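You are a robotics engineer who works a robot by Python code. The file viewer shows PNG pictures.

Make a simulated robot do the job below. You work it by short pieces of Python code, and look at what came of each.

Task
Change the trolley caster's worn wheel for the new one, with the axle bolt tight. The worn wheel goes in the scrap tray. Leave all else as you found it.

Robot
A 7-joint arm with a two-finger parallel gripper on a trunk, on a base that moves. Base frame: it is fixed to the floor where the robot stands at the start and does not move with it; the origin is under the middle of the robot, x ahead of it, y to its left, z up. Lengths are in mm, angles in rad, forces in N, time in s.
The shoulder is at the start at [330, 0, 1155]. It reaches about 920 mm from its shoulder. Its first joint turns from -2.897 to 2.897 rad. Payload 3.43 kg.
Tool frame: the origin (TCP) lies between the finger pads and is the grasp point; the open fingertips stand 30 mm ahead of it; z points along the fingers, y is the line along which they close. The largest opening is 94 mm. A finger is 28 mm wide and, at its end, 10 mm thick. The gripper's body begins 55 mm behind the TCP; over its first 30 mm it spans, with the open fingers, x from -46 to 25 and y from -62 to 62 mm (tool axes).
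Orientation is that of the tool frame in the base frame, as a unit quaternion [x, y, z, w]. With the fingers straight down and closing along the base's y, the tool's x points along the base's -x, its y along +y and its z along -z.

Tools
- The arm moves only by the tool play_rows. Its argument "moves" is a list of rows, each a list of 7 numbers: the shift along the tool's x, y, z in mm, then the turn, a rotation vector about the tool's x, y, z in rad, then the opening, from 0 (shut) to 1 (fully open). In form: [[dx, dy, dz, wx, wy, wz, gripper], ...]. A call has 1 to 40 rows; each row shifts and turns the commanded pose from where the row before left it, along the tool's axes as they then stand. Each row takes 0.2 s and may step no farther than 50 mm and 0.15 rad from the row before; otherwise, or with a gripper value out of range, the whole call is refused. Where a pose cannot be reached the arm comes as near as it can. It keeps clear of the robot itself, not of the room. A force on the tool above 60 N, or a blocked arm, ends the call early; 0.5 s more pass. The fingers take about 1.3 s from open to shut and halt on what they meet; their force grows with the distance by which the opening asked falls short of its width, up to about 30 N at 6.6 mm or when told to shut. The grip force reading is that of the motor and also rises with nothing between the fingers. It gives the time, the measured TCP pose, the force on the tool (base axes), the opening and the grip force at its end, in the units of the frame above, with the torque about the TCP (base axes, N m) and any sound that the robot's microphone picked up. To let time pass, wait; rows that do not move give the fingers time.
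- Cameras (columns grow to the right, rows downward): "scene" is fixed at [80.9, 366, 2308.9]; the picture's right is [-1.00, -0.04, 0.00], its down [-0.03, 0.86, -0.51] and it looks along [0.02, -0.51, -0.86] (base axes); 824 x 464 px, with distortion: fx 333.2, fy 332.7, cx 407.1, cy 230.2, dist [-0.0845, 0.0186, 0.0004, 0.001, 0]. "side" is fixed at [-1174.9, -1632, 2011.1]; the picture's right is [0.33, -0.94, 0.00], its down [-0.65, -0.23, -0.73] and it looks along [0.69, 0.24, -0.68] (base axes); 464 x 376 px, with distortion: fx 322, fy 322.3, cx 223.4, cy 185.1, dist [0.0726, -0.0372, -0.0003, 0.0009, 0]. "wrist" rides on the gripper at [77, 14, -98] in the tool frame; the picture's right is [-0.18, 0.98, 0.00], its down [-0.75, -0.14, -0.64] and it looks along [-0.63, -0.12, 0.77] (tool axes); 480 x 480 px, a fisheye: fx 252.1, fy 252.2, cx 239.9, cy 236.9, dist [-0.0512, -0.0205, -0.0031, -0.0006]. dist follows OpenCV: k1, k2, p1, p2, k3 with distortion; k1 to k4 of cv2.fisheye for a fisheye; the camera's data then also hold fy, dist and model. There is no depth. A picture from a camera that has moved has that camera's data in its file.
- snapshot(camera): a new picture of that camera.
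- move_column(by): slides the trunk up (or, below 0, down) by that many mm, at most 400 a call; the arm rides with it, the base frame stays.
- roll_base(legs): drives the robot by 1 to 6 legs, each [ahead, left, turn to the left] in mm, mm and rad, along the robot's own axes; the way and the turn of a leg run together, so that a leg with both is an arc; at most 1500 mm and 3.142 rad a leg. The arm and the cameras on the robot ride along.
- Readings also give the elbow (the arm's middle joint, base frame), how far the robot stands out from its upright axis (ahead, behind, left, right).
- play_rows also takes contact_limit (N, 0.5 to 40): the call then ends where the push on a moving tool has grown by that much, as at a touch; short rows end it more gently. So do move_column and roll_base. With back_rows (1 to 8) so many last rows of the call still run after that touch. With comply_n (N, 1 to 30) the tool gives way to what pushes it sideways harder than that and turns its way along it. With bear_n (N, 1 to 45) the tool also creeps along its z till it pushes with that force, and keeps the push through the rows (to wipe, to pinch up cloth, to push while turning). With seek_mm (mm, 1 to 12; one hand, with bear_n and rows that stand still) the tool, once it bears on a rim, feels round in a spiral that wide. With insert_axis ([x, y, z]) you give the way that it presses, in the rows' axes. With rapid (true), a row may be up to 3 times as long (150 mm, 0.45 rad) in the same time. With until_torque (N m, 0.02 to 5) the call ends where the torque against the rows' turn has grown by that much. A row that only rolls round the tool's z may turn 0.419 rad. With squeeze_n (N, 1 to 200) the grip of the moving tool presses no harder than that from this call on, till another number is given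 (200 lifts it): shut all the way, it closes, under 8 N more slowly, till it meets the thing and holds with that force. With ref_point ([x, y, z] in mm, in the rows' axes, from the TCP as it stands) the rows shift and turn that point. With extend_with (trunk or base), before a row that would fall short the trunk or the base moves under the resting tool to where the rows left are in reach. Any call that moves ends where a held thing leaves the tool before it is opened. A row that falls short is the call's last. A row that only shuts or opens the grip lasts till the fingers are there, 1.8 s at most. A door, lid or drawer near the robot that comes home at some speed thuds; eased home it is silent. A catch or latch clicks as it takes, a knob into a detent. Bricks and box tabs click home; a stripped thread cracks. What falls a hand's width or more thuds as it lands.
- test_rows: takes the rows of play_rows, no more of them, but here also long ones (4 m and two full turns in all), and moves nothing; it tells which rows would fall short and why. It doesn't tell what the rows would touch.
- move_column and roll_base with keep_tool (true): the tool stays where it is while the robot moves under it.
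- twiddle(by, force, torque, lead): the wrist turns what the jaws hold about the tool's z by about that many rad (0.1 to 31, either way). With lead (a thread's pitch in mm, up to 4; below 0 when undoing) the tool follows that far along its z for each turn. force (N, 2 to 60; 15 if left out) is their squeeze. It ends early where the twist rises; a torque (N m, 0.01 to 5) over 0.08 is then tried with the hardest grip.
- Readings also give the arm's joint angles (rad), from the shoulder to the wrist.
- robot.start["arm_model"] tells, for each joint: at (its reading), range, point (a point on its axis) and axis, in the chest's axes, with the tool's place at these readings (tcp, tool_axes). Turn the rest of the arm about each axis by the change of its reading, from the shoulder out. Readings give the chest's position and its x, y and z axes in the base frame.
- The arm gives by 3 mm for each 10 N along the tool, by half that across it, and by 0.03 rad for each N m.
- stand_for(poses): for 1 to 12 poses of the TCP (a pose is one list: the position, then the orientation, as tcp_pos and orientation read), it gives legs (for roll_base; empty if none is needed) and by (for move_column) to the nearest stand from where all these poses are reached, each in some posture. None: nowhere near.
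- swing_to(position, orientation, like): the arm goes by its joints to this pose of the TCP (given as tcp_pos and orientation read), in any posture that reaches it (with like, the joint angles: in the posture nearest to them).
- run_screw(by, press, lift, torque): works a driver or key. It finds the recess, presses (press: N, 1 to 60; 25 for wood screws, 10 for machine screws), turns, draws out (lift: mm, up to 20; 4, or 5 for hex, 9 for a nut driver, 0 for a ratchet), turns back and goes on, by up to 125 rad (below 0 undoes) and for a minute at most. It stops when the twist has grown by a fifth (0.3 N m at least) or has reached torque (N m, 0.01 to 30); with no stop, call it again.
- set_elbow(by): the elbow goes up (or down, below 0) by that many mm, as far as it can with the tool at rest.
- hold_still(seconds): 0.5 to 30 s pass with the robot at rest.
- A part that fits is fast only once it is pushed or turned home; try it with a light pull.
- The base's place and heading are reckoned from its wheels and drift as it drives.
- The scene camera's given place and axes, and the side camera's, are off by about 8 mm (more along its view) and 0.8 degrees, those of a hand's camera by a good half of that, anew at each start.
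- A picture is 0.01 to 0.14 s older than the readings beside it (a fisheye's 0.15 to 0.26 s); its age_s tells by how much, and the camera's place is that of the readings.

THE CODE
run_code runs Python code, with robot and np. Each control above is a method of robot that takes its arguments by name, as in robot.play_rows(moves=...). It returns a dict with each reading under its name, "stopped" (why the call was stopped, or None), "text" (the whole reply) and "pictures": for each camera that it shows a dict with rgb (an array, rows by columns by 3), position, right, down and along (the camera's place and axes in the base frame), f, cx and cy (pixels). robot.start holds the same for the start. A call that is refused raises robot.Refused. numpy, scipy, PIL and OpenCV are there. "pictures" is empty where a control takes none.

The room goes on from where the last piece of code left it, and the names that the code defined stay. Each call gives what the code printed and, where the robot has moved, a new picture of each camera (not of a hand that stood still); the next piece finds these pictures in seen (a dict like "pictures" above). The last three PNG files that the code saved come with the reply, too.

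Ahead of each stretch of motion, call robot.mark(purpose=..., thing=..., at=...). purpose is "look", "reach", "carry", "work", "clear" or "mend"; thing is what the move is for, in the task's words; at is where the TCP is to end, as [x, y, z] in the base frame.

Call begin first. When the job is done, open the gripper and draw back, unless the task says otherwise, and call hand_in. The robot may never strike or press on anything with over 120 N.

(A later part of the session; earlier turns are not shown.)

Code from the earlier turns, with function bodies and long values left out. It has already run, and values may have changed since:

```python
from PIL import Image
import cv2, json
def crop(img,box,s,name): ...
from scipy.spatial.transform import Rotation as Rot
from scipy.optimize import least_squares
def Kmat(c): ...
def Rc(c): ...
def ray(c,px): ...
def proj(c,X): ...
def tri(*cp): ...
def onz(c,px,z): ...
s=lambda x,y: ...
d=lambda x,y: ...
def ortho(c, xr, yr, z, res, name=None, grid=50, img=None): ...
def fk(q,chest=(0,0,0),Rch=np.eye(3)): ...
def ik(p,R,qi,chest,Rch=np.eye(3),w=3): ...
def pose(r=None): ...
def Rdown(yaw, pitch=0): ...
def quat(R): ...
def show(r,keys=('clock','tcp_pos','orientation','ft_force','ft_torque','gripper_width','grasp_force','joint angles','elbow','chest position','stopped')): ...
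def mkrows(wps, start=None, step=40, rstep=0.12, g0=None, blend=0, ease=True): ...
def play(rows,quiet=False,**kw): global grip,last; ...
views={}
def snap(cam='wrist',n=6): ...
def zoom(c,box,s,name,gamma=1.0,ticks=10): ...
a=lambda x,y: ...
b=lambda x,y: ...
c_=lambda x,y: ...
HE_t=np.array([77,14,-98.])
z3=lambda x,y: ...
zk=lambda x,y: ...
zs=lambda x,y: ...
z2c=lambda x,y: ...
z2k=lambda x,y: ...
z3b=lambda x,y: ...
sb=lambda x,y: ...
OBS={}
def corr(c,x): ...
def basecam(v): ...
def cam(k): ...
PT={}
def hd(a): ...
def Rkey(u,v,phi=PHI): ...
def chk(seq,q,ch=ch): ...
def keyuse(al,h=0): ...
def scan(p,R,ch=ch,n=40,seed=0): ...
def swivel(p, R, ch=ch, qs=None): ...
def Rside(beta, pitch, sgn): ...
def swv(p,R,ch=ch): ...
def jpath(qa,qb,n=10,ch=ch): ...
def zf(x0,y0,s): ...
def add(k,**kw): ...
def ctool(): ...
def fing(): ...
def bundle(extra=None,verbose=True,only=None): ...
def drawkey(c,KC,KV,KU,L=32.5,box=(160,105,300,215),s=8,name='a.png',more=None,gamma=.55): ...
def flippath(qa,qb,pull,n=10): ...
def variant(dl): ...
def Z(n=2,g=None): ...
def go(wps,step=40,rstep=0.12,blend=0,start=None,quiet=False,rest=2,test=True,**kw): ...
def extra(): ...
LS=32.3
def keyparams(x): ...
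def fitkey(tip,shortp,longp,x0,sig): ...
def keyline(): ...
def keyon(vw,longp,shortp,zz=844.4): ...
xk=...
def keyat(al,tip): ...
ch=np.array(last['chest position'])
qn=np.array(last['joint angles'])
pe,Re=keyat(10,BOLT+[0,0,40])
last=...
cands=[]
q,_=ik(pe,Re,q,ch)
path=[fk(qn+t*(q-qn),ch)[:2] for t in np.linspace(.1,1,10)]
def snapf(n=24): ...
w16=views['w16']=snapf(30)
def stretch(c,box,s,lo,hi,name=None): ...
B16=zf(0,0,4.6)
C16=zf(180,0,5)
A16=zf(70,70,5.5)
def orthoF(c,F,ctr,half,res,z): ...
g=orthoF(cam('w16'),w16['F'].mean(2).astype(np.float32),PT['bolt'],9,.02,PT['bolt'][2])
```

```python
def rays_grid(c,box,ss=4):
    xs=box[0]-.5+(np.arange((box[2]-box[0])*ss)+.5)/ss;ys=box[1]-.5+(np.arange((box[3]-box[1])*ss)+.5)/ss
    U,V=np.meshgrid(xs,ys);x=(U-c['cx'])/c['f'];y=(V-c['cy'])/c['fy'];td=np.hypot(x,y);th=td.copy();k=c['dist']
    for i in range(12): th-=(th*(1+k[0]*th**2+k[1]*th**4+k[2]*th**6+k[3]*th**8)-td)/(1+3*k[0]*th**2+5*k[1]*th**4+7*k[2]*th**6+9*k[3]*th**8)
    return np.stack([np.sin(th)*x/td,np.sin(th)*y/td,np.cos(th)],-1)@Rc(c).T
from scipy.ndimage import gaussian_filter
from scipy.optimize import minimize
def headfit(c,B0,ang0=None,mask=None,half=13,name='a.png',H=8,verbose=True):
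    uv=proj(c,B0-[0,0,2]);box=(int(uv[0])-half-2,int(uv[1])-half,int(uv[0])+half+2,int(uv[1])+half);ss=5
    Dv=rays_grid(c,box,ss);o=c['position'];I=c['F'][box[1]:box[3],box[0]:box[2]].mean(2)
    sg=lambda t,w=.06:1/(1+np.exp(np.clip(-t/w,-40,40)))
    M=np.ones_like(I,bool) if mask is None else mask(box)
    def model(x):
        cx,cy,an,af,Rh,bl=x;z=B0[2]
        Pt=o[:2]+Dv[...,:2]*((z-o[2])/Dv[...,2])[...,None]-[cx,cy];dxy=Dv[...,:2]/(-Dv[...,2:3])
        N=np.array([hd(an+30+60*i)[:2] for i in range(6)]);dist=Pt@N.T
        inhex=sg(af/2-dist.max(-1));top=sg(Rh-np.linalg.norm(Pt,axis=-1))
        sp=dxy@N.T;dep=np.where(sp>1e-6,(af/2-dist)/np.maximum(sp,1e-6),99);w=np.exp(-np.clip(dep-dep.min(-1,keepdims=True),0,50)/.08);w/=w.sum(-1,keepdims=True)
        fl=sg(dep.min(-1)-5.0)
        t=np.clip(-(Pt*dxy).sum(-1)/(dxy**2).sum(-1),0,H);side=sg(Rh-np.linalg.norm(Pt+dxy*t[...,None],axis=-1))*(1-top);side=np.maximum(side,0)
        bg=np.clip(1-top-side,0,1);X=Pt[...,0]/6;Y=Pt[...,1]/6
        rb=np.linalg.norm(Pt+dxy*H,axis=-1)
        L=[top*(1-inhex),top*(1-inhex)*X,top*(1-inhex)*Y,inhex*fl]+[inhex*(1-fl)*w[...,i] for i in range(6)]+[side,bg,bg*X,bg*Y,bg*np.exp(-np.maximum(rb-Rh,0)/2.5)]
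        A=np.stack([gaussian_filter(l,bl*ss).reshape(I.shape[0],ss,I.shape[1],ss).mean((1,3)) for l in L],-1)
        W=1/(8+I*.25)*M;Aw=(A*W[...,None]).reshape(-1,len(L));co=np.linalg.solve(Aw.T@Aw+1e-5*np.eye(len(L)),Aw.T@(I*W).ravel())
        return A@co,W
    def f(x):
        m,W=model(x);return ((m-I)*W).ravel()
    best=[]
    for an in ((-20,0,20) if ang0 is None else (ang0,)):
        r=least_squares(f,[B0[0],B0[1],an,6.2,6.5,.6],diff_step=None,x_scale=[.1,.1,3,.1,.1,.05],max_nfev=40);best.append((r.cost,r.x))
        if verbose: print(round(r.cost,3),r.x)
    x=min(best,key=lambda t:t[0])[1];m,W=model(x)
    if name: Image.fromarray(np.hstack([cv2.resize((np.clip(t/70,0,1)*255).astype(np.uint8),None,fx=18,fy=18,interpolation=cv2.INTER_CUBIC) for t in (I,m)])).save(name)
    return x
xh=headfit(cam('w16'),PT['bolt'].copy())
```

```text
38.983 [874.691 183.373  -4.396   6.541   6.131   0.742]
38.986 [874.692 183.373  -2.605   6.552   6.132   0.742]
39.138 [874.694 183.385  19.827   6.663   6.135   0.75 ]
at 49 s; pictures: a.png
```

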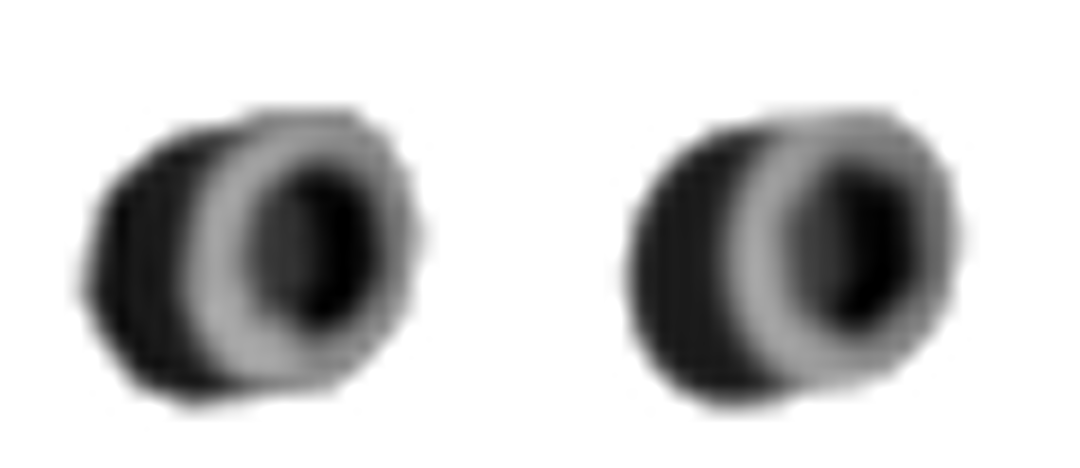

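```python
def prism_hit(o,Dv,A,V,U,L0,L1,af=6.0,w=.05):
    # soft mask of a hexagonal prism from A+L0*V to A+L1*V, corners along U
    Wv=np.cross(U,V);tn=np.full(Dv.shape[:-1],-1e9);tf=np.full(Dv.shape[:-1],1e9)
    for n,lo,hi in [(np.cos(t)*U+np.sin(t)*Wv,-af/2,af/2) for t in np.radians([30,90,150])]+[(V,L0,L1)]:
        dn=Dv@n;dn=np.where(np.abs(dn)<1e-6,1e-6,dn);a0=(o-A)@n;t1=(lo-a0)/dn;t2=(hi-a0)/dn
        tn=np.maximum(tn,np.minimum(t1,t2));tf=np.minimum(tf,np.maximum(t1,t2))
    return 1/(1+np.exp(np.clip(-(tf-tn)/(2*w),-40,40)))
def keysil(vw,xk,name='a.png',box=(166,120,202,146)):
    ct=ctool();ss=5;Dv=rays_grid(ct,box,ss);o=ct['position'];I=vw['rgb'][box[1]:box[3],box[0]:box[2]].astype(float).mean(2)
    Yg,Xg=np.mgrid[:I.shape[0],:I.shape[1]];
    def model(y):
        x=xk.copy();x[0]=y[0];x[2]=y[1];KC,KV,KU=keyparams(x)
        m=gaussian_filter(prism_hit(o,Dv,KC,KV,KU,-5,LS,y[2]),y[3]*ss).reshape(I.shape[0],ss,I.shape[1],ss).mean((1,3))
        wb=(m<.02)*1.;bg=gaussian_filter(I*wb,(1.5,2.5))/np.maximum(gaussian_filter(wb,(1.5,2.5)),1e-9)
        return m,bg
    y0=np.array([xk[0],xk[2],6.0,.7]);bg=model(y0)[1];fg=np.median(I[model(y0)[0]>.95])
    f=lambda y:((model(y)[0]*(fg-bg)+bg-I)/10).ravel()
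    r=least_squares(f,y0,loss='soft_l1',x_scale=[.1,.005,.1,.05]);x=xk.copy();x[0],x[2]=r.x[:2];print('key',r.x[0],np.degrees(r.x[1]),r.x[2:],r.cost)
    m=model(r.x)[0]*(fg-bg)+bg
    if name: Image.fromarray(np.hstack([cv2.resize(np.clip(t,0,255).astype(np.uint8),None,fx=16,fy=16,interpolation=cv2.INTER_CUBIC) for t in (I,m)])).save(name)
    return x
xk[3]=0;xk[4]=0.2
for k in ('w15','w16'):
    x=keysil(views[k],xk);KC,KV,KU=keyparams(x);print(KC+LS*KV,proj(ctool(),KC+LS*KV))
xk=x
c=cam('w16');B0=np.array([874.7,183.4,915.0])
def inner(box):
    Dv=rays_grid(c,box,1);o=c['position'];Pt=o[:2]+Dv[...,:2]*((B0[2]-o[2])/Dv[...,2])[...,None]-B0[:2];return np.linalg.norm(Pt,axis=-1)<4.6
xh=headfit(c,B0,mask=inner,name='b.png')
```

```text
key 49.20941614429655 30.0114110102607 [5.548 0.805] 52.354165704721666
[ 49.209 -27.769  37.927] [176.868 133.555]
key 49.398170202476194 29.71332151220406 [5.466 0.701] 89.10965552673733
[ 49.398 -27.853  37.781] [176.592 133.368]
0.267 [874.446 182.889  -4.377   6.214   3.736   0.804]
0.267 [874.445 182.889  -4.347   6.211   3.738   0.802]
0.541 [874.603 183.175  -7.252   6.621  81.031   0.769]
at 49 s; pictures: a.png, b.png
```

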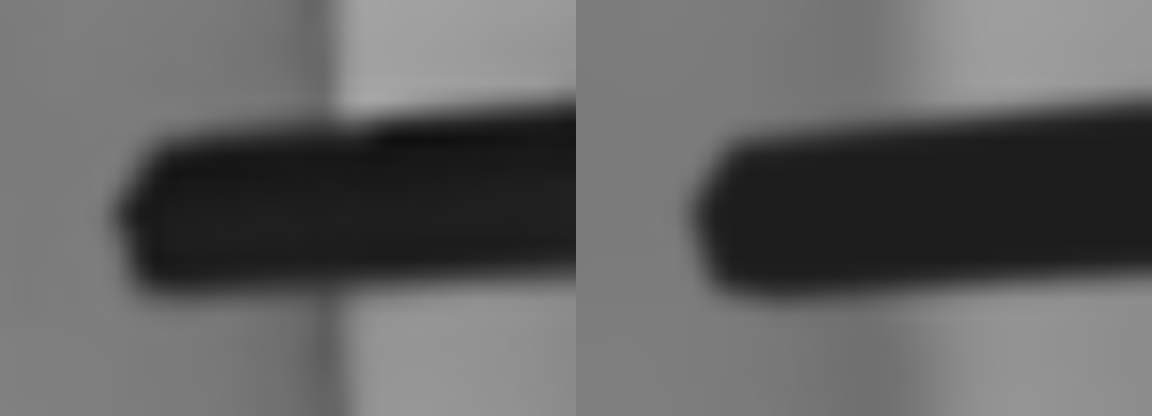

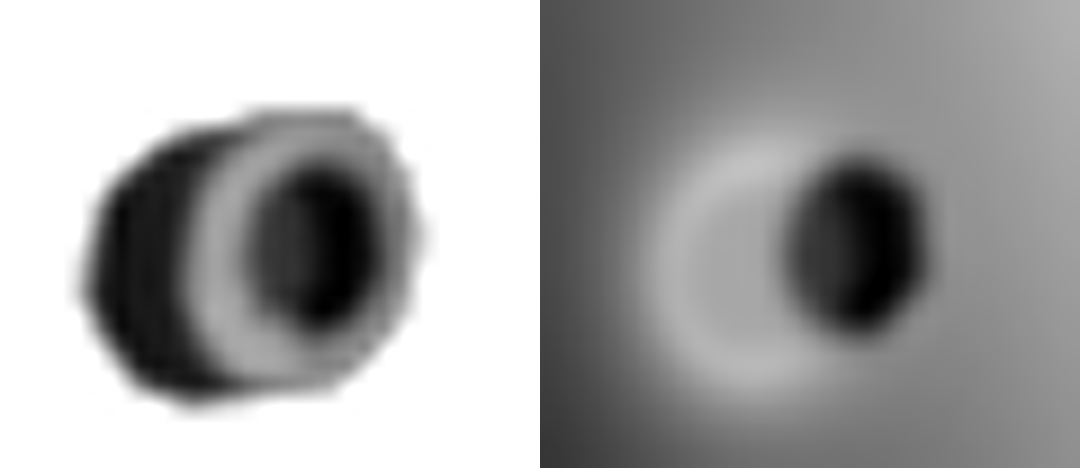

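```python
xk[0]=49.3;xk[2]=np.radians(30);KC,KV,KU=keyparams(xk);LS=32.5
BOLT=np.array([874.65,183.3,915.0])
def tipnow():
    p,R=pose();return p+R@(KC+LS*KV),np.degrees(np.arctan2(*(R@KU)[1::-1])),R@KV
pe,Re=keyat(-5,BOLT+[0,0,8])
robot.mark(purpose='carry',thing='hex key into the axle bolt',at=[float(x) for x in keyat(-5,BOLT-[0,0,4])[0].round()])
r=go([(pe,Re,0.0)],step=10,rstep=.06,rest=3)
print(tipnow())
w17=views['w17']=snapf(30)
def markpts(c,box,s,X,name,gamma=.55):
    im=zoom(c,box,s,None,gamma=gamma,ticks=5)
    for x,col in X:
        uv=(np.atleast_2d(proj(c,x))-box[:2]+.5)*s
        if len(uv)==1: cv2.drawMarker(im,tuple(int(t) for t in uv[0]),col,cv2.MARKER_CROSS,12,1)
        else: cv2.polylines(im,[(uv*16).astype(np.int32)],False,col,1,cv2.LINE_AA,4)
    if name: Image.fromarray(im).save(name)
    return im
def circ(c,r,n=48): return np.array([np.array(c)+r*hd(t) for t in np.linspace(0,360,n+1)])
def hexa(c,an,af=6): return np.array([np.array(c)+af/2/.866*hd(an+60*i) for i in range(7)])
t,al,_=tipnow()
markpts(cam('w17'),(140,112,200,156),17,[(circ(BOLT,6.5),(0,255,0)),(circ(BOLT-[0,0,8],6.5),(0,160,0)),(hexa(BOLT,-5,6.3),(255,255,0)),(hexa(t,al),(255,0,0))],'a.png');
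```

```text
clock: 50.5
tcp_pos: [826.5, 206.0, 965.6]
orientation: [0.866, -0.037, -0.021, 0.498]
ft_force: [-0.1, -0.7, -0.2]
mean force: [-0.14, 0.08, -0.25]
ft_torque: [0.06, 0.0, 0.03]
gripper_width: 5.6
grasp_force: 17.0
joint angles: [-1.723, 1.484, 2.272, 1.621, 0.634, 1.318, 0.658]
elbow: [633.4, 312.3, 1326.1]
joints allow a turn about the tool's z of: [2.793, -0.524]
trunk travel left (down, up): [-578.0, 32.0]
robot x, y, heading: [328.7, -59.6, 0.005]
stands out: [611.0, 450.0, 493.0, 312.0]
chest position: [660.6, -55.2, 1382.5]
chest axes: [[1.0, 0.0082, -0.0001], [-0.0082, 1.0, -0.0002], [0.0001, 0.0002, 1.0]]
(array([874.043, 183.07 , 922.346]), np.float64(-4.8771498936756945), array([ 0.001,  0.003, -1.   ]))
at 51 s; pictures: scene, wrist, side, a.png
```

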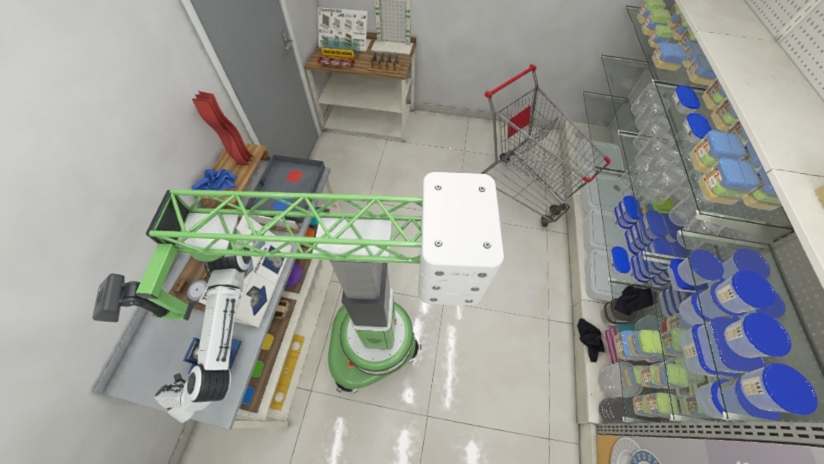

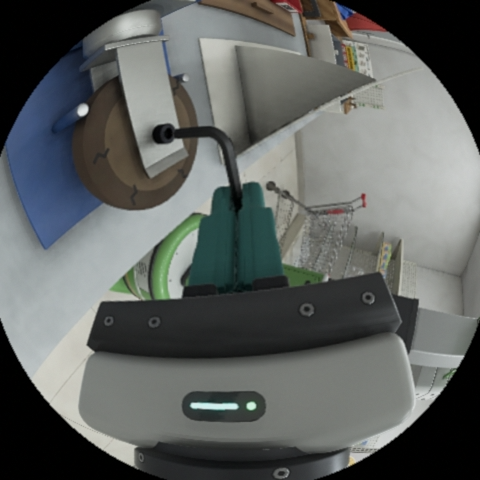

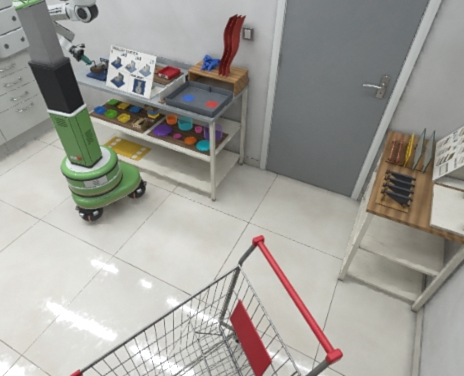

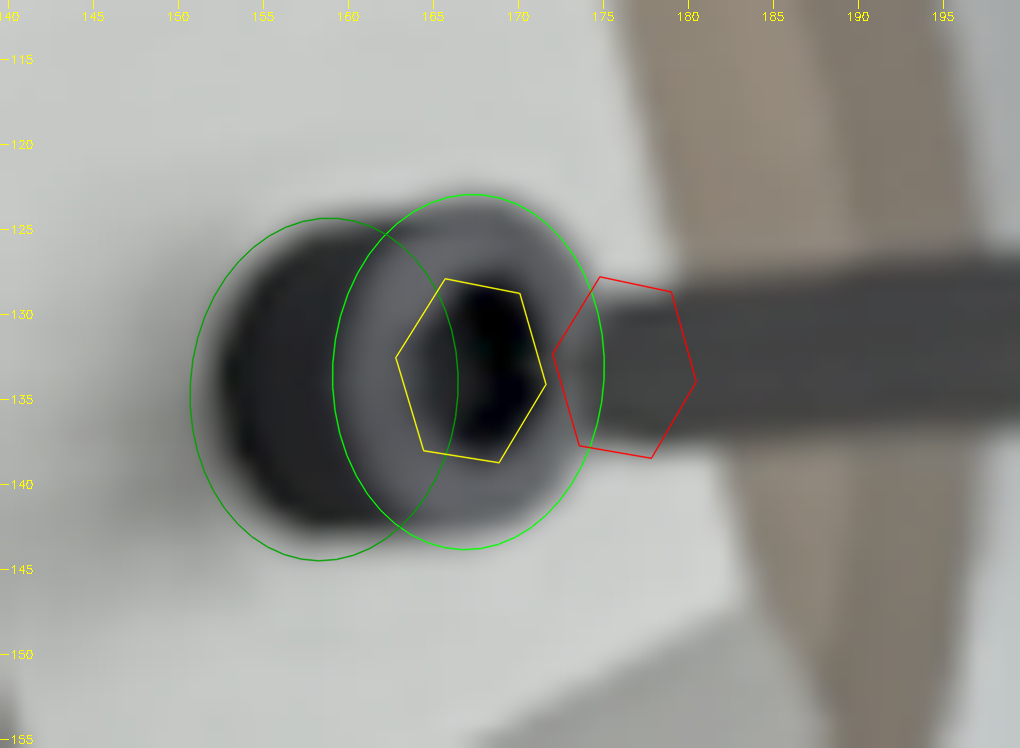

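```python
c=cam('w17')
def nokey(box):
    ct=ctool();Dv=rays_grid(ct,box,1);m=prism_hit(ct['position'],Dv,KC,KV,KU,-5,LS+.6,7.0)>.1
    Dw=rays_grid(c,box,1);o=c['position'];Pt=o[:2]+Dw[...,:2]*((BOLT[2]-3-o[2])/Dw[...,2])[...,None]-BOLT[:2]
    return ~m&(np.linalg.norm(Pt,axis=-1)<12)
for H in (7,8):
    xh=headfit(c,BOLT.copy(),mask=nokey,half=15,H=H,ang0=-5)
xh=headfit(c,BOLT.copy(),mask=nokey,half=15,H=7,ang0=15,name='b.png')
t,al,_=tipnow();pb_=basecam(w17);print(t,al,w17['position']-(pose()[0]+pose()[1]@HE_t))
```

```text
72.526 [874.983 183.578   7.755   7.593   6.462   1.116]
47.452 [874.709 182.921   7.593   6.917   6.257   0.853]
72.308 [874.979 183.597   7.283   7.691   6.473   1.13 ]
[874.043 183.07  922.346] -4.8771498936756945 [-0.694  0.267  0.069]
at 51 s; pictures: a.png, b.png
```

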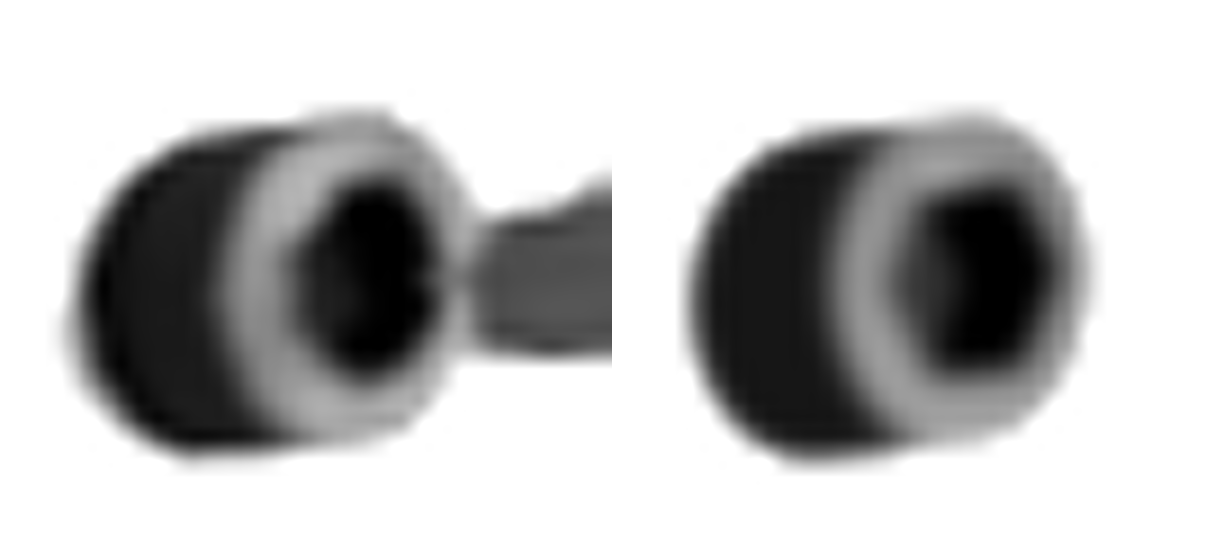

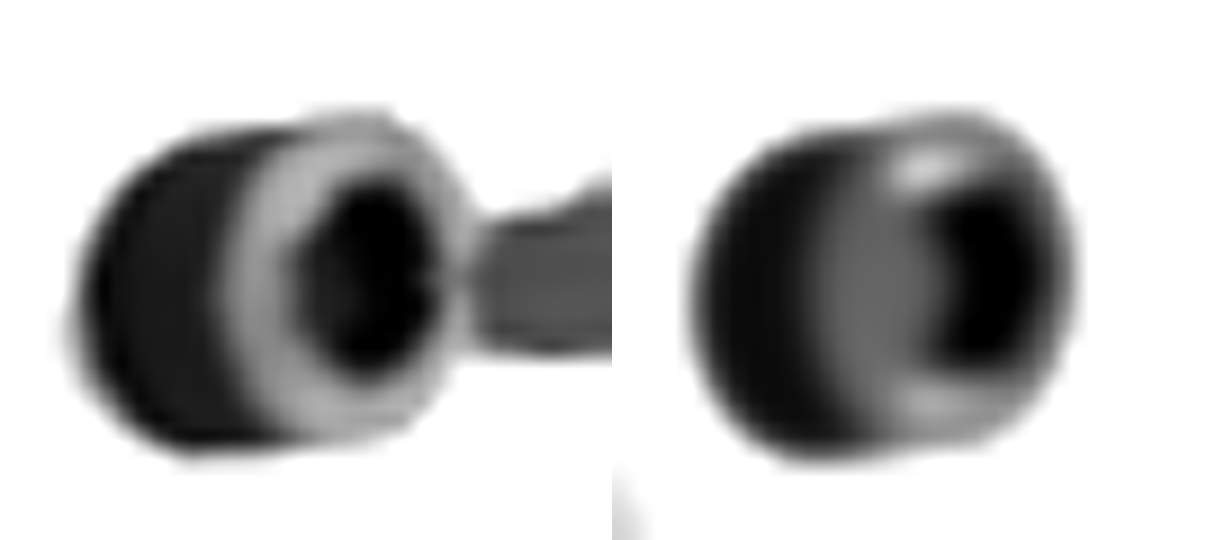

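```python
def sockscan(vw,B0,rad=4.9,angs=np.arange(-30,30,5),keymask=True):
    c=cam(vw);uv=proj(c,B0);half=11;box=(int(uv[0])-half,int(uv[1])-half,int(uv[0])+half,int(uv[1])+half);ss=5
    Dv=rays_grid(c,box,ss);o=c['position'];I=c['F'][box[1]:box[3],box[0]:box[2]].mean(2)
    D1=rays_grid(c,box,1);M=np.linalg.norm(o[:2]+D1[...,:2]*((B0[2]-o[2])/D1[...,2])[...,None]-B0[:2],axis=-1)<rad
    if keymask:
        ct=ctool();M&=~(prism_hit(ct['position'],rays_grid(ct,box,1),KC,KV,KU,-5,LS+.3,6.3)>.1)
    sg=lambda t,w=.06:1/(1+np.exp(np.clip(-t/w,-40,40)))
    def f(x,an):
        cx,cy,af,bl=x
        Pt=o[:2]+Dv[...,:2]*((B0[2]-o[2])/Dv[...,2])[...,None]-[cx,cy];dxy=Dv[...,:2]/(-Dv[...,2:3])
        N=np.array([hd(an+30+60*i)[:2] for i in range(6)]);dist=Pt@N.T;inhex=sg(af/2-dist.max(-1));X=Pt[...,0]/6;Y=Pt[...,1]/6
        sp=dxy@N.T;dep=np.where(sp>1e-6,(af/2-dist)/np.maximum(sp,1e-6),99).min(-1).clip(0,8)
        L=[1-inhex,(1-inhex)*X,(1-inhex)*Y,inhex,inhex*sg(dep-4,.5),inhex*X]
        A=np.stack([gaussian_filter(l,bl*ss).reshape(I.shape[0],ss,I.shape[1],ss).mean((1,3))[M] for l in L],-1)
        co=np.linalg.lstsq(A,I[M],rcond=None)[0];return np.r_[A@co-I[M],(bl-.7)/.03]
    out=[]
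    for an in angs:
        r=least_squares(f,[B0[0],B0[1],6.2,.7],args=(an,),x_scale=[.1,.1,.1,.05],max_nfev=15);out.append((r.cost,an,r.x))
    print(vw,' '.join(f'{a}:{c_:.0f}' for c_,a,x in out));b=min(out,key=lambda t:t[0]);print('  best',b[1],b[2]);return b
sockscan('w16',BOLT,rad=4.6);sockscan('w17',BOLT)
g=orthoF(cam('w17'),w17['F'].mean(2).astype(np.float32),BOLT,8,.02,915)
Image.fromarray((np.clip(g/55,0,1)*255).astype(np.uint8)).save('a.png')
```

```text
w16 -30:186 -25:172 -20:151 -15:130 -10:116 -5:114 0:123 5:140 10:159 15:173 20:182 25:188
  best -5 [874.596 183.294   6.458   0.739]
w17 -30:884 -25:857 -20:831 -15:811 -10:802 -5:807 0:823 5:846 10:869 15:892 20:905 25:902
  best -10 [874.479 182.529   6.747   0.864]
at 51 s; pictures: a.png
```

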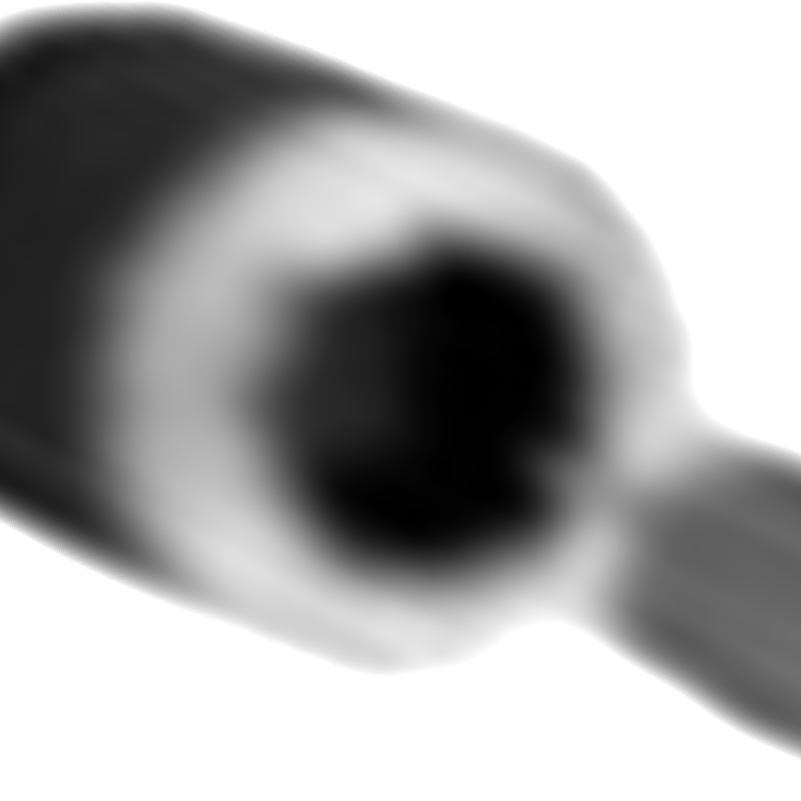

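```python
BOLT=np.array([874.9,182.65,915.0])
robot.mark(purpose='work',thing='hex key into the axle bolt',at=[float(x) for x in keyat(-7.5,BOLT-[0,0,4])[0].round()])
r=go([keyat(-7.5,BOLT+[0,0,3.5]),keyat(-7.5,BOLT+[0,0,-6.5])],step=1.5,rstep=.03,rest=0,contact_limit=4)
print(tipnow())
w18=views['w18']=snapf(16)
t,al,_=tipnow()
markpts(cam('w18'),(145,110,205,156),17,[(circ(BOLT,6.5),(0,255,0)),(hexa(BOLT,-7.5,6.3),(255,255,0)),(hexa(t,al),(255,0,0))],'a.png');
```

```text
clock: 52.9
tcp_pos: [828.7, 208.2, 953.0]
orientation: [0.863, -0.057, -0.034, 0.501]
ft_force: [-0.4, -0.2, 1.5]
ft_torque: [-0.06, -0.05, -0.01]
gripper_width: 5.6
grasp_force: 17.4
joint angles: [-1.688, 1.449, 2.278, 1.562, 0.654, 1.36, 0.691]
elbow: [642.6, 310.8, 1316.0]
joints allow a turn about the tool's z of: [2.618, -0.698]
trunk travel left (down, up): [-578.0, 32.0]
robot x, y, heading: [328.7, -59.6, 0.005]
stands out: [616.0, 450.0, 494.0, 312.0]
chest position: [660.5, -55.2, 1382.6]
chest axes: [[1.0, 0.0082, -0.0001], [-0.0082, 1.0, -0.0001], [0.0001, 0.0001, 1.0]]
(array([874.961, 182.684, 909.803]), np.float64(-7.6098612953508695), array([-0.002, -0.005, -1.   ]))
at 53 s; pictures: scene, wrist, side, a.png
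```

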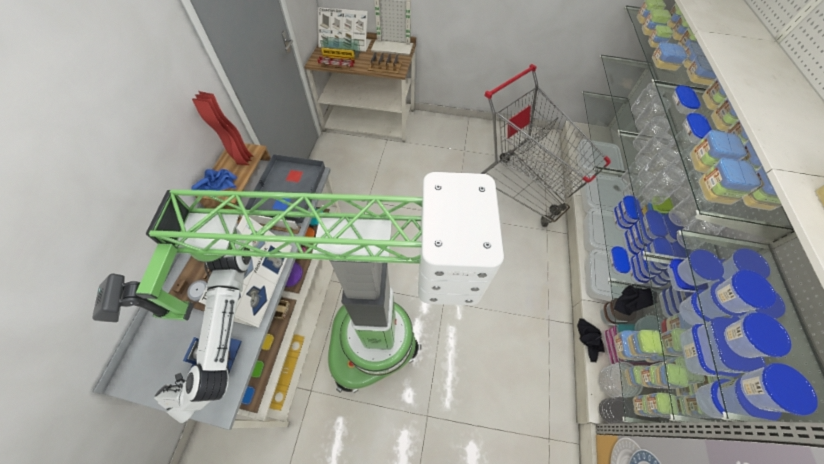

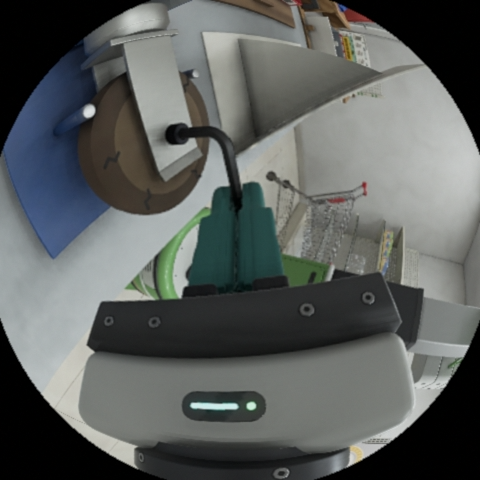

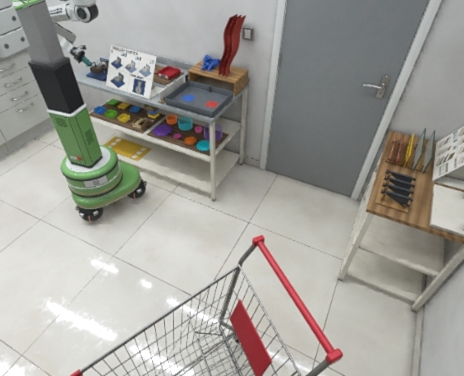

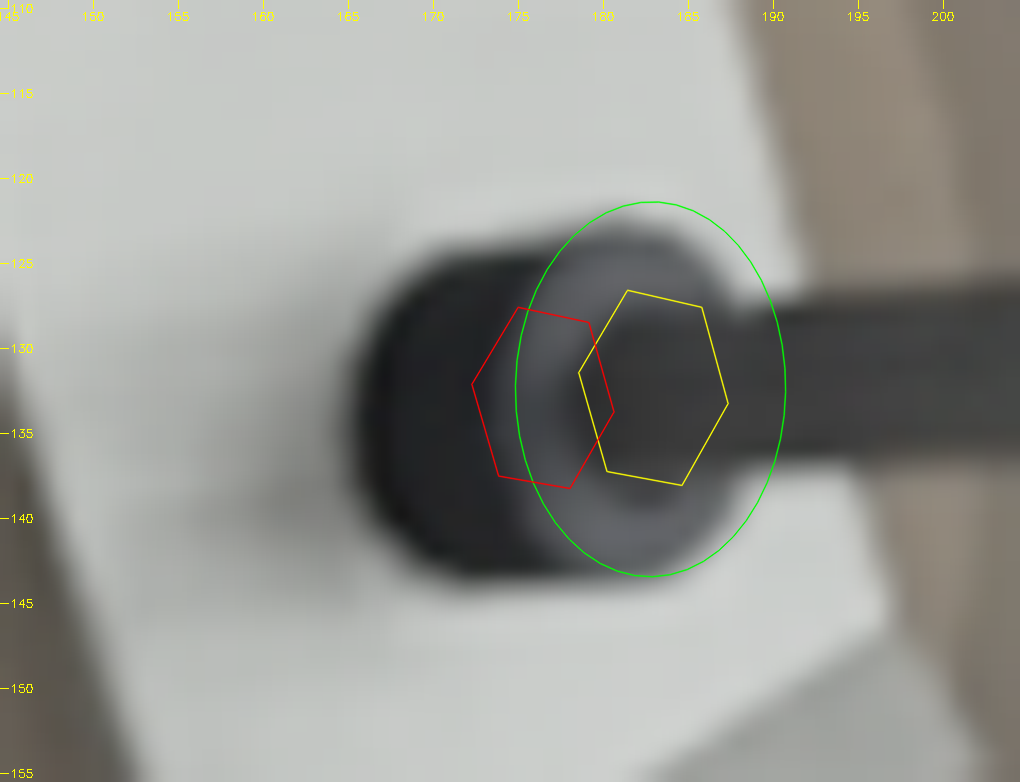

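```python
AXP=np.array([874.9,182.65,909.8])
def wrench(r=None):
    r=r or last;p,R=pose(r);F=np.array(r.get('mean force',r['ft_force']));T=np.array(r['ft_torque'])
    Tb=T+np.cross((p-AXP)/1000,np.array(r['ft_force']));t,al,kv=tipnow()
    print(f"t {r['clock']} al {al:.1f} tip {(t-AXP).round(1)} F {F.round(1)} Ttcp {T} Tbolt {Tb.round(2)} w {r['gripper_width']} g {r['grasp_force']}",r['stopped'] or '',[l for l in r['text'].split('\n') if l.startswith('heard')])
    return Tb[2]
def turnrows(deg,n,dz=0,g=0.0):
    # rows that turn the tool about the upright line through the key's tip
    tip=KC+LS*KV;Rl=Rot.from_rotvec(-KV*np.radians(deg)/n);dp=tip-Rl.apply(tip)-KV*dz/n
    return [[float(x) for x in np.r_[dp,Rl.as_rotvec(),g]]]*n
robot.mark(purpose='work',thing='axle bolt (loosen with the hex key)',at=[float(x) for x in keyat(55,AXP)[0].round()])
r=play(turnrows(5,4)+Z(1),quiet=True,squeeze_n=200);T=wrench()
for i in range(3):
    if abs(T)>.7 or r['stopped']: break
    r=play(turnrows(4,2),quiet=True);T=wrench()
w19=views['w19']=snapf(6)
def keyview(vw,name='a.png'): drawkey(vw,KC,KV,KU,LS,box=(150,100,275,215),name=name)
keyview(w19)
```

```text
t 54.0 al -2.7 tip [ 0.1  0.8 -0.6] F [-2.6  1.8  2.3] Ttcp [-0.04  0.07 -0.12] Tbolt [-0.06  0.07 -0.15] w 5.5 g 30.0  []
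t 54.7 al 1.1 tip [ 0.8  1.6 -0. ] F [1.5 3.2 3.9] Ttcp [-0.03 -0.27 -0.25] Tbolt [-0.09 -0.01 -0.44] w 5.4 g 29.8  []
t 55.4 al 4.7 tip [1.2 3.4 0.5] F [-0.1  7.6  1. ] Ttcp [ 0.09 -0.56 -0.38] Tbolt [-0.22 -0.51 -0.76] w 5.5 g 29.8  []
at 55 s; pictures: scene, wrist, side, a.png
```

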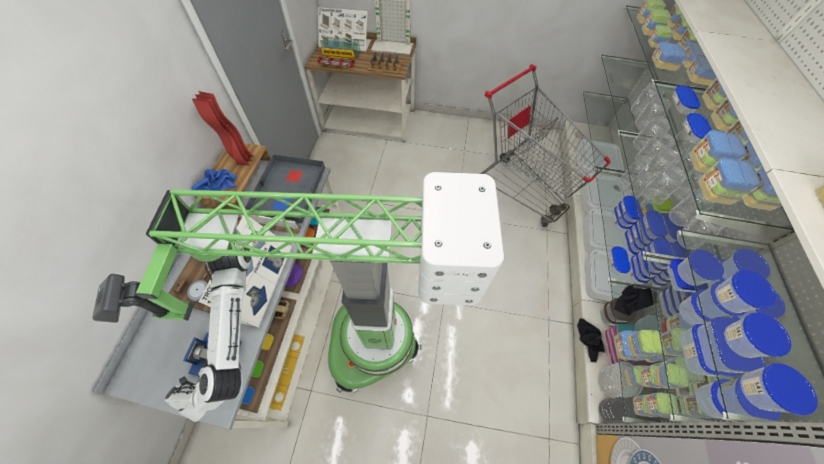

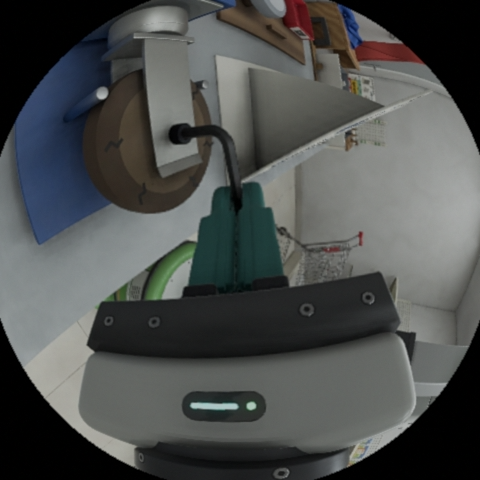

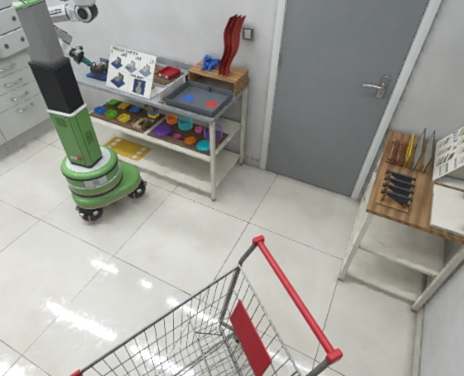

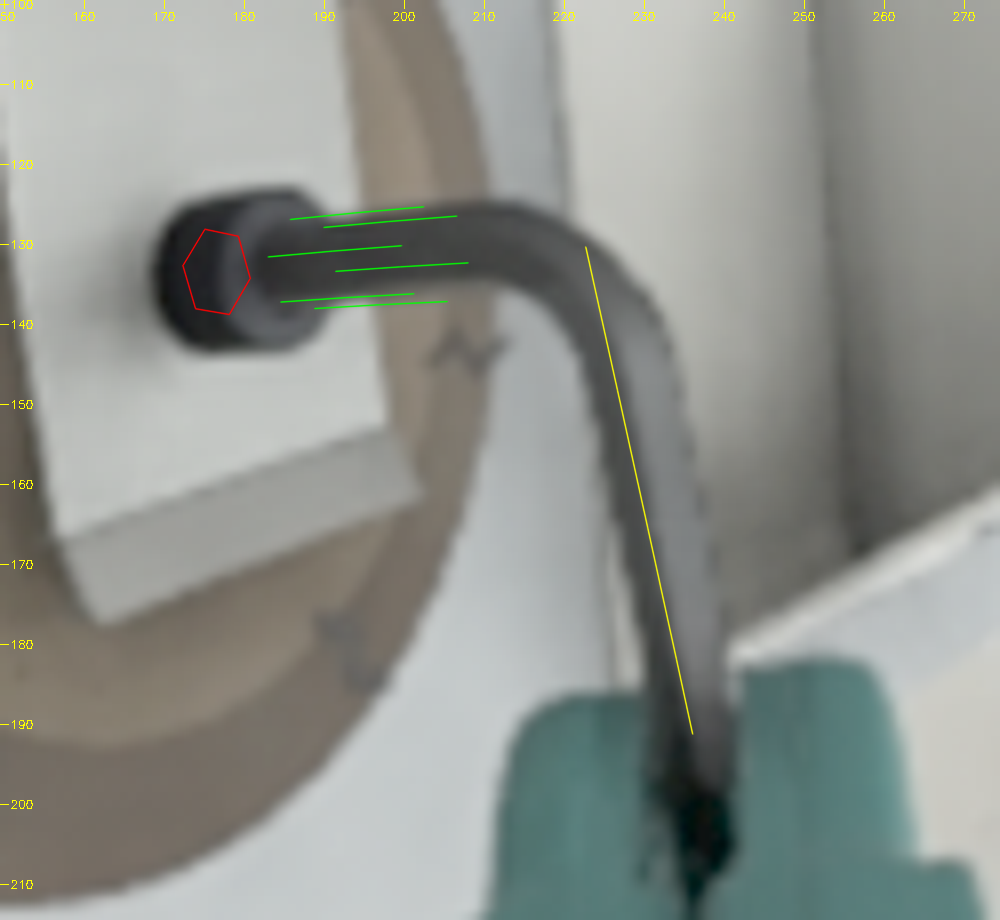

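```python
GP=np.array([0,0,21.7])
def leverrows(mm,deg,n=2,g=0.0,dz=0):
    # push the grip point along the tangent (+ = anticlockwise) and turn the hand about it
    Wt=np.cross(KU,KV);Rl=Rot.from_rotvec(-KV*np.radians(deg)/n);dp=GP-Rl.apply(GP)-Wt*mm/n-KV*dz/n
    return [[float(x) for x in np.r_[dp,Rl.as_rotvec(),g]]]*n
Tprev=abs(T)
for i in range(3):
    r=play(leverrows(2.5,0.5),quiet=True);T=wrench()
    if abs(T)<Tprev+.05 or r['stopped']: break
    Tprev=abs(T)
w20=views['w20']=snapf(6);keyview(w20)
```

```text
t 55.9 al 5.7 tip [1.  3.6 0.7] F [ 1.5 11.5  3.6] Ttcp [ 0.03 -0.53 -0.19] Tbolt [-0.4  -0.28 -0.8 ] w 5.5 g 29.8  []
at 56 s; pictures: scene, wrist, side, a.png
```

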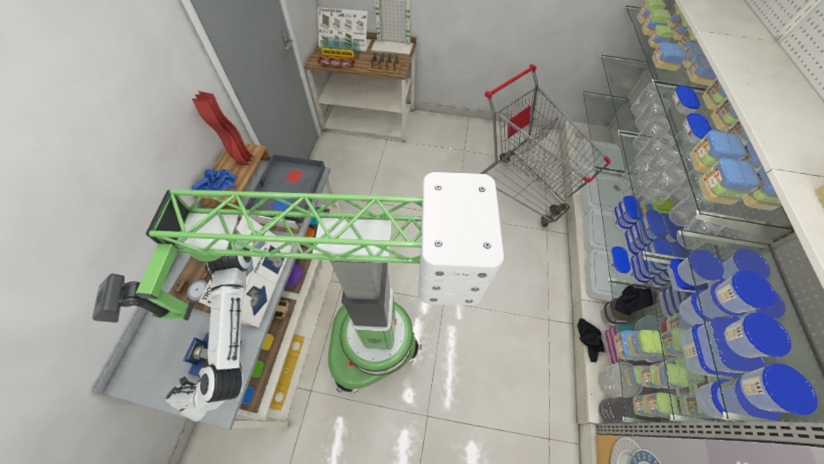

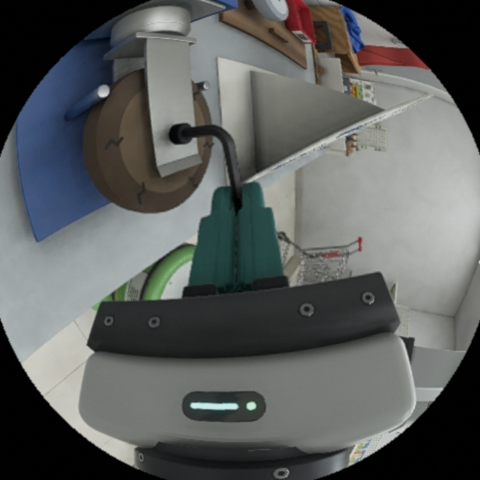

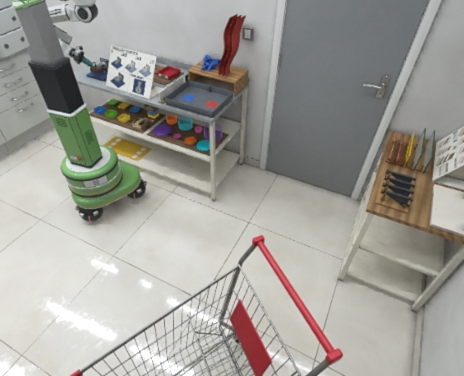

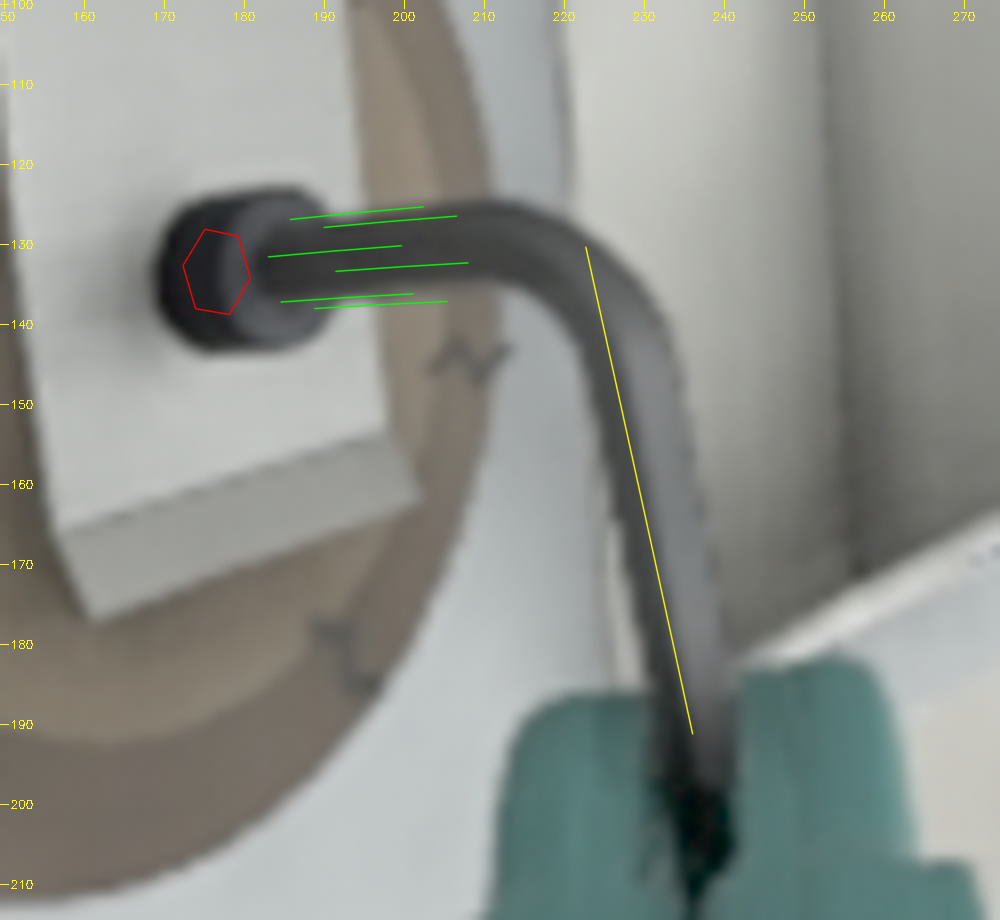

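```python
for i in range(4):
    r=play(leverrows(2.5,1.5),quiet=True);T=wrench()
    if abs(T)>1.6 or r['stopped']: break
w21=views['w21']=snapf(6);keyview(w21)
```

```text
t 56.6 al 7.4 tip [0.5 4.1 0.8] F [-0.7 12.6  3.7] Ttcp [ 0.04 -0.55 -0.13] Tbolt [-0.44 -0.39 -0.77] w 5.5 g 30.3  []
t 57.3 al 9.1 tip [-0.   3.5  1. ] F [-1.2 14.3  7.2] Ttcp [ 0.06 -0.5  -0.02] Tbolt [-0.46 -0.17 -0.75] w 5.4 g 30.2  []
t 58.2 al 10.5 tip [1.2 3.3 0.7] F [-2.3 13.2  3. ] Ttcp [ 0.13 -0.3   0.  ] Tbolt [-0.41 -0.25 -0.65] w 5.4 g 30.2  []
t 59.0 al 12.4 tip [1.4 2.  0.1] F [-1.  15.1  0. ] Ttcp [ 0.12 -0.19  0.18] Tbolt [-0.53 -0.23 -0.59] w 5.4 g 30.7  []
at 59 s; pictures: scene, wrist, side, a.png
```

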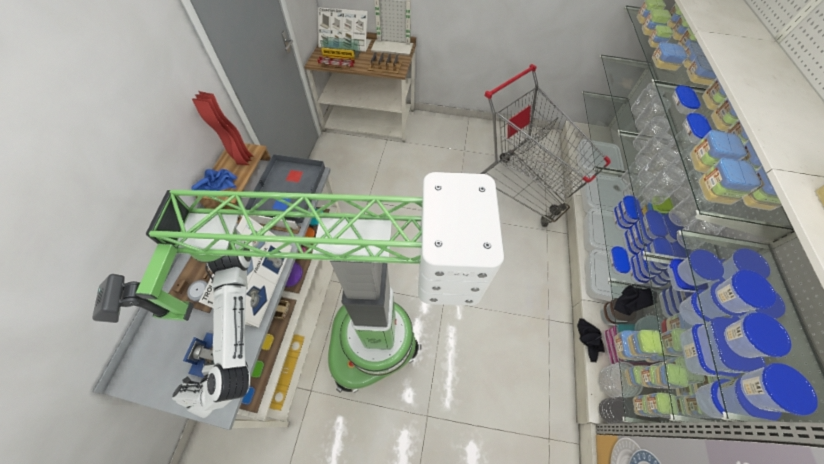

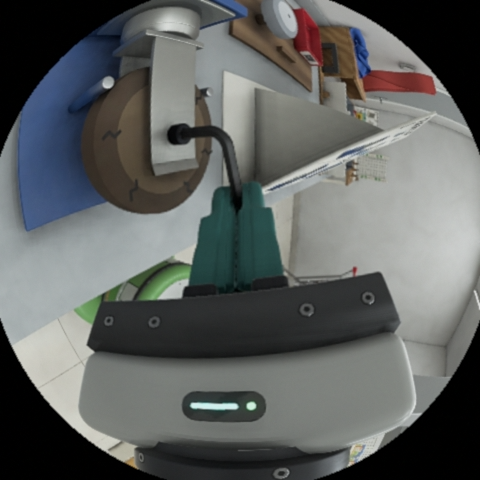

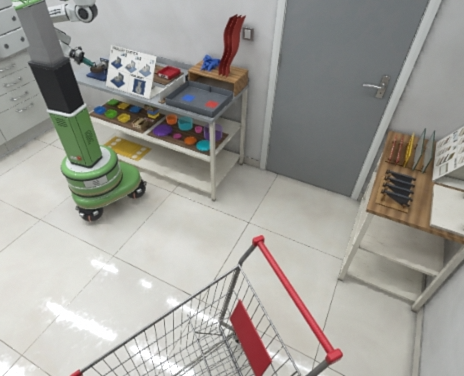

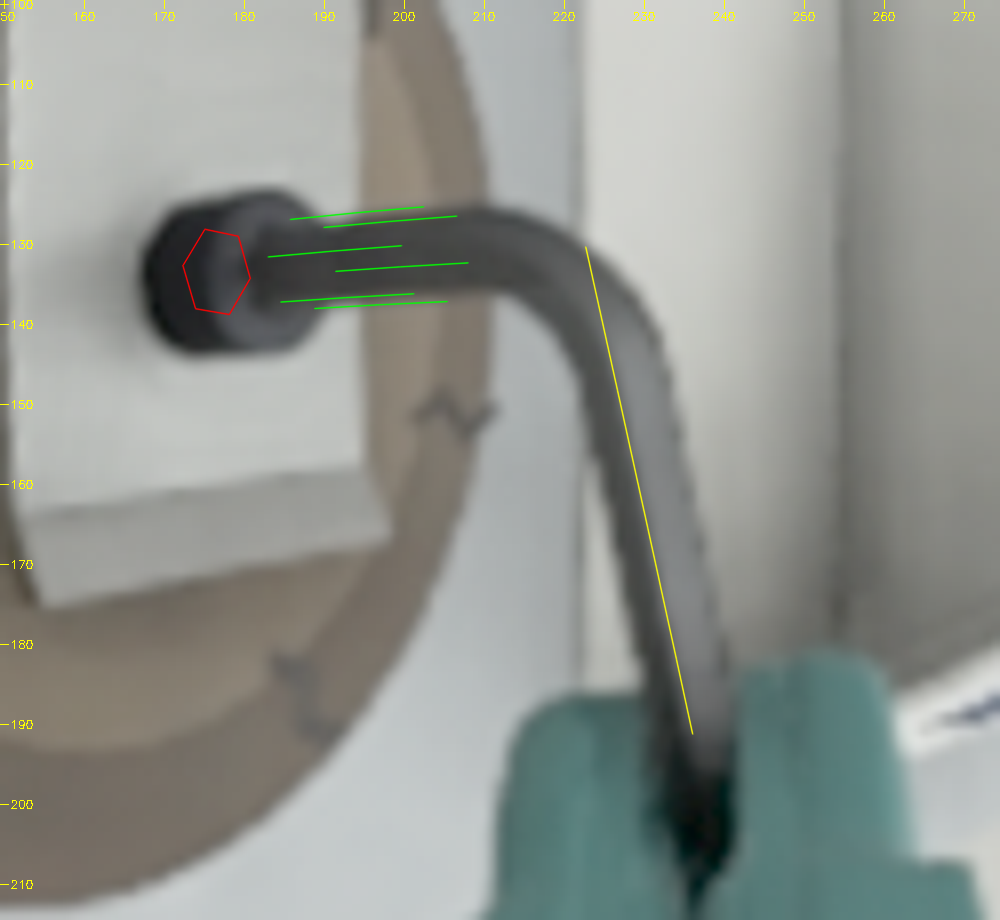

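```python
def combo(deg,lead,n,dz=0,g=0.0):
    # turn about the tip by deg while changing the tangential lead by `lead` mm
    Wt=np.cross(KU,KV);rows=turnrows(deg,n,dz,g)
    return [[float(x) for x in np.r_[np.array(r_[:3])-Wt*lead/n,r_[3:]]] for r_ in rows]
r=play(combo(20,-7,6),quiet=True);T=wrench()
if not r['stopped'] and np.linalg.norm(r['ft_force'])<15:
    r=play(combo(24,0,6,dz=.2)+Z(1),quiet=True);T=wrench()
w22=views['w22']=snapf(6);keyview(w22);print(r['joint angles'],r['elbow'])
```

```text
t 60.7 al 32.3 tip [1.  0.8 0.4] F [2.8 1.3 0.1] Ttcp [ 0.04 -0.12  0.05] Tbolt [-0.02  0.01  0.01] w 5.5 g 30.5  []
t 62.4 al 56.1 tip [ 1.2  1.8 -0.3] F [4.5 3.  0.9] Ttcp [ 0.18 -0.22 -0.04] Tbolt [ 0.03  0.01 -0.04] w 5.4 g 29.5  []
[-2.183, 1.47, 2.4, 2.072, 0.424, 0.407, 0.422] [469.1, 255.3, 1317.0]
at 62 s; pictures: scene, wrist, side, a.png
```

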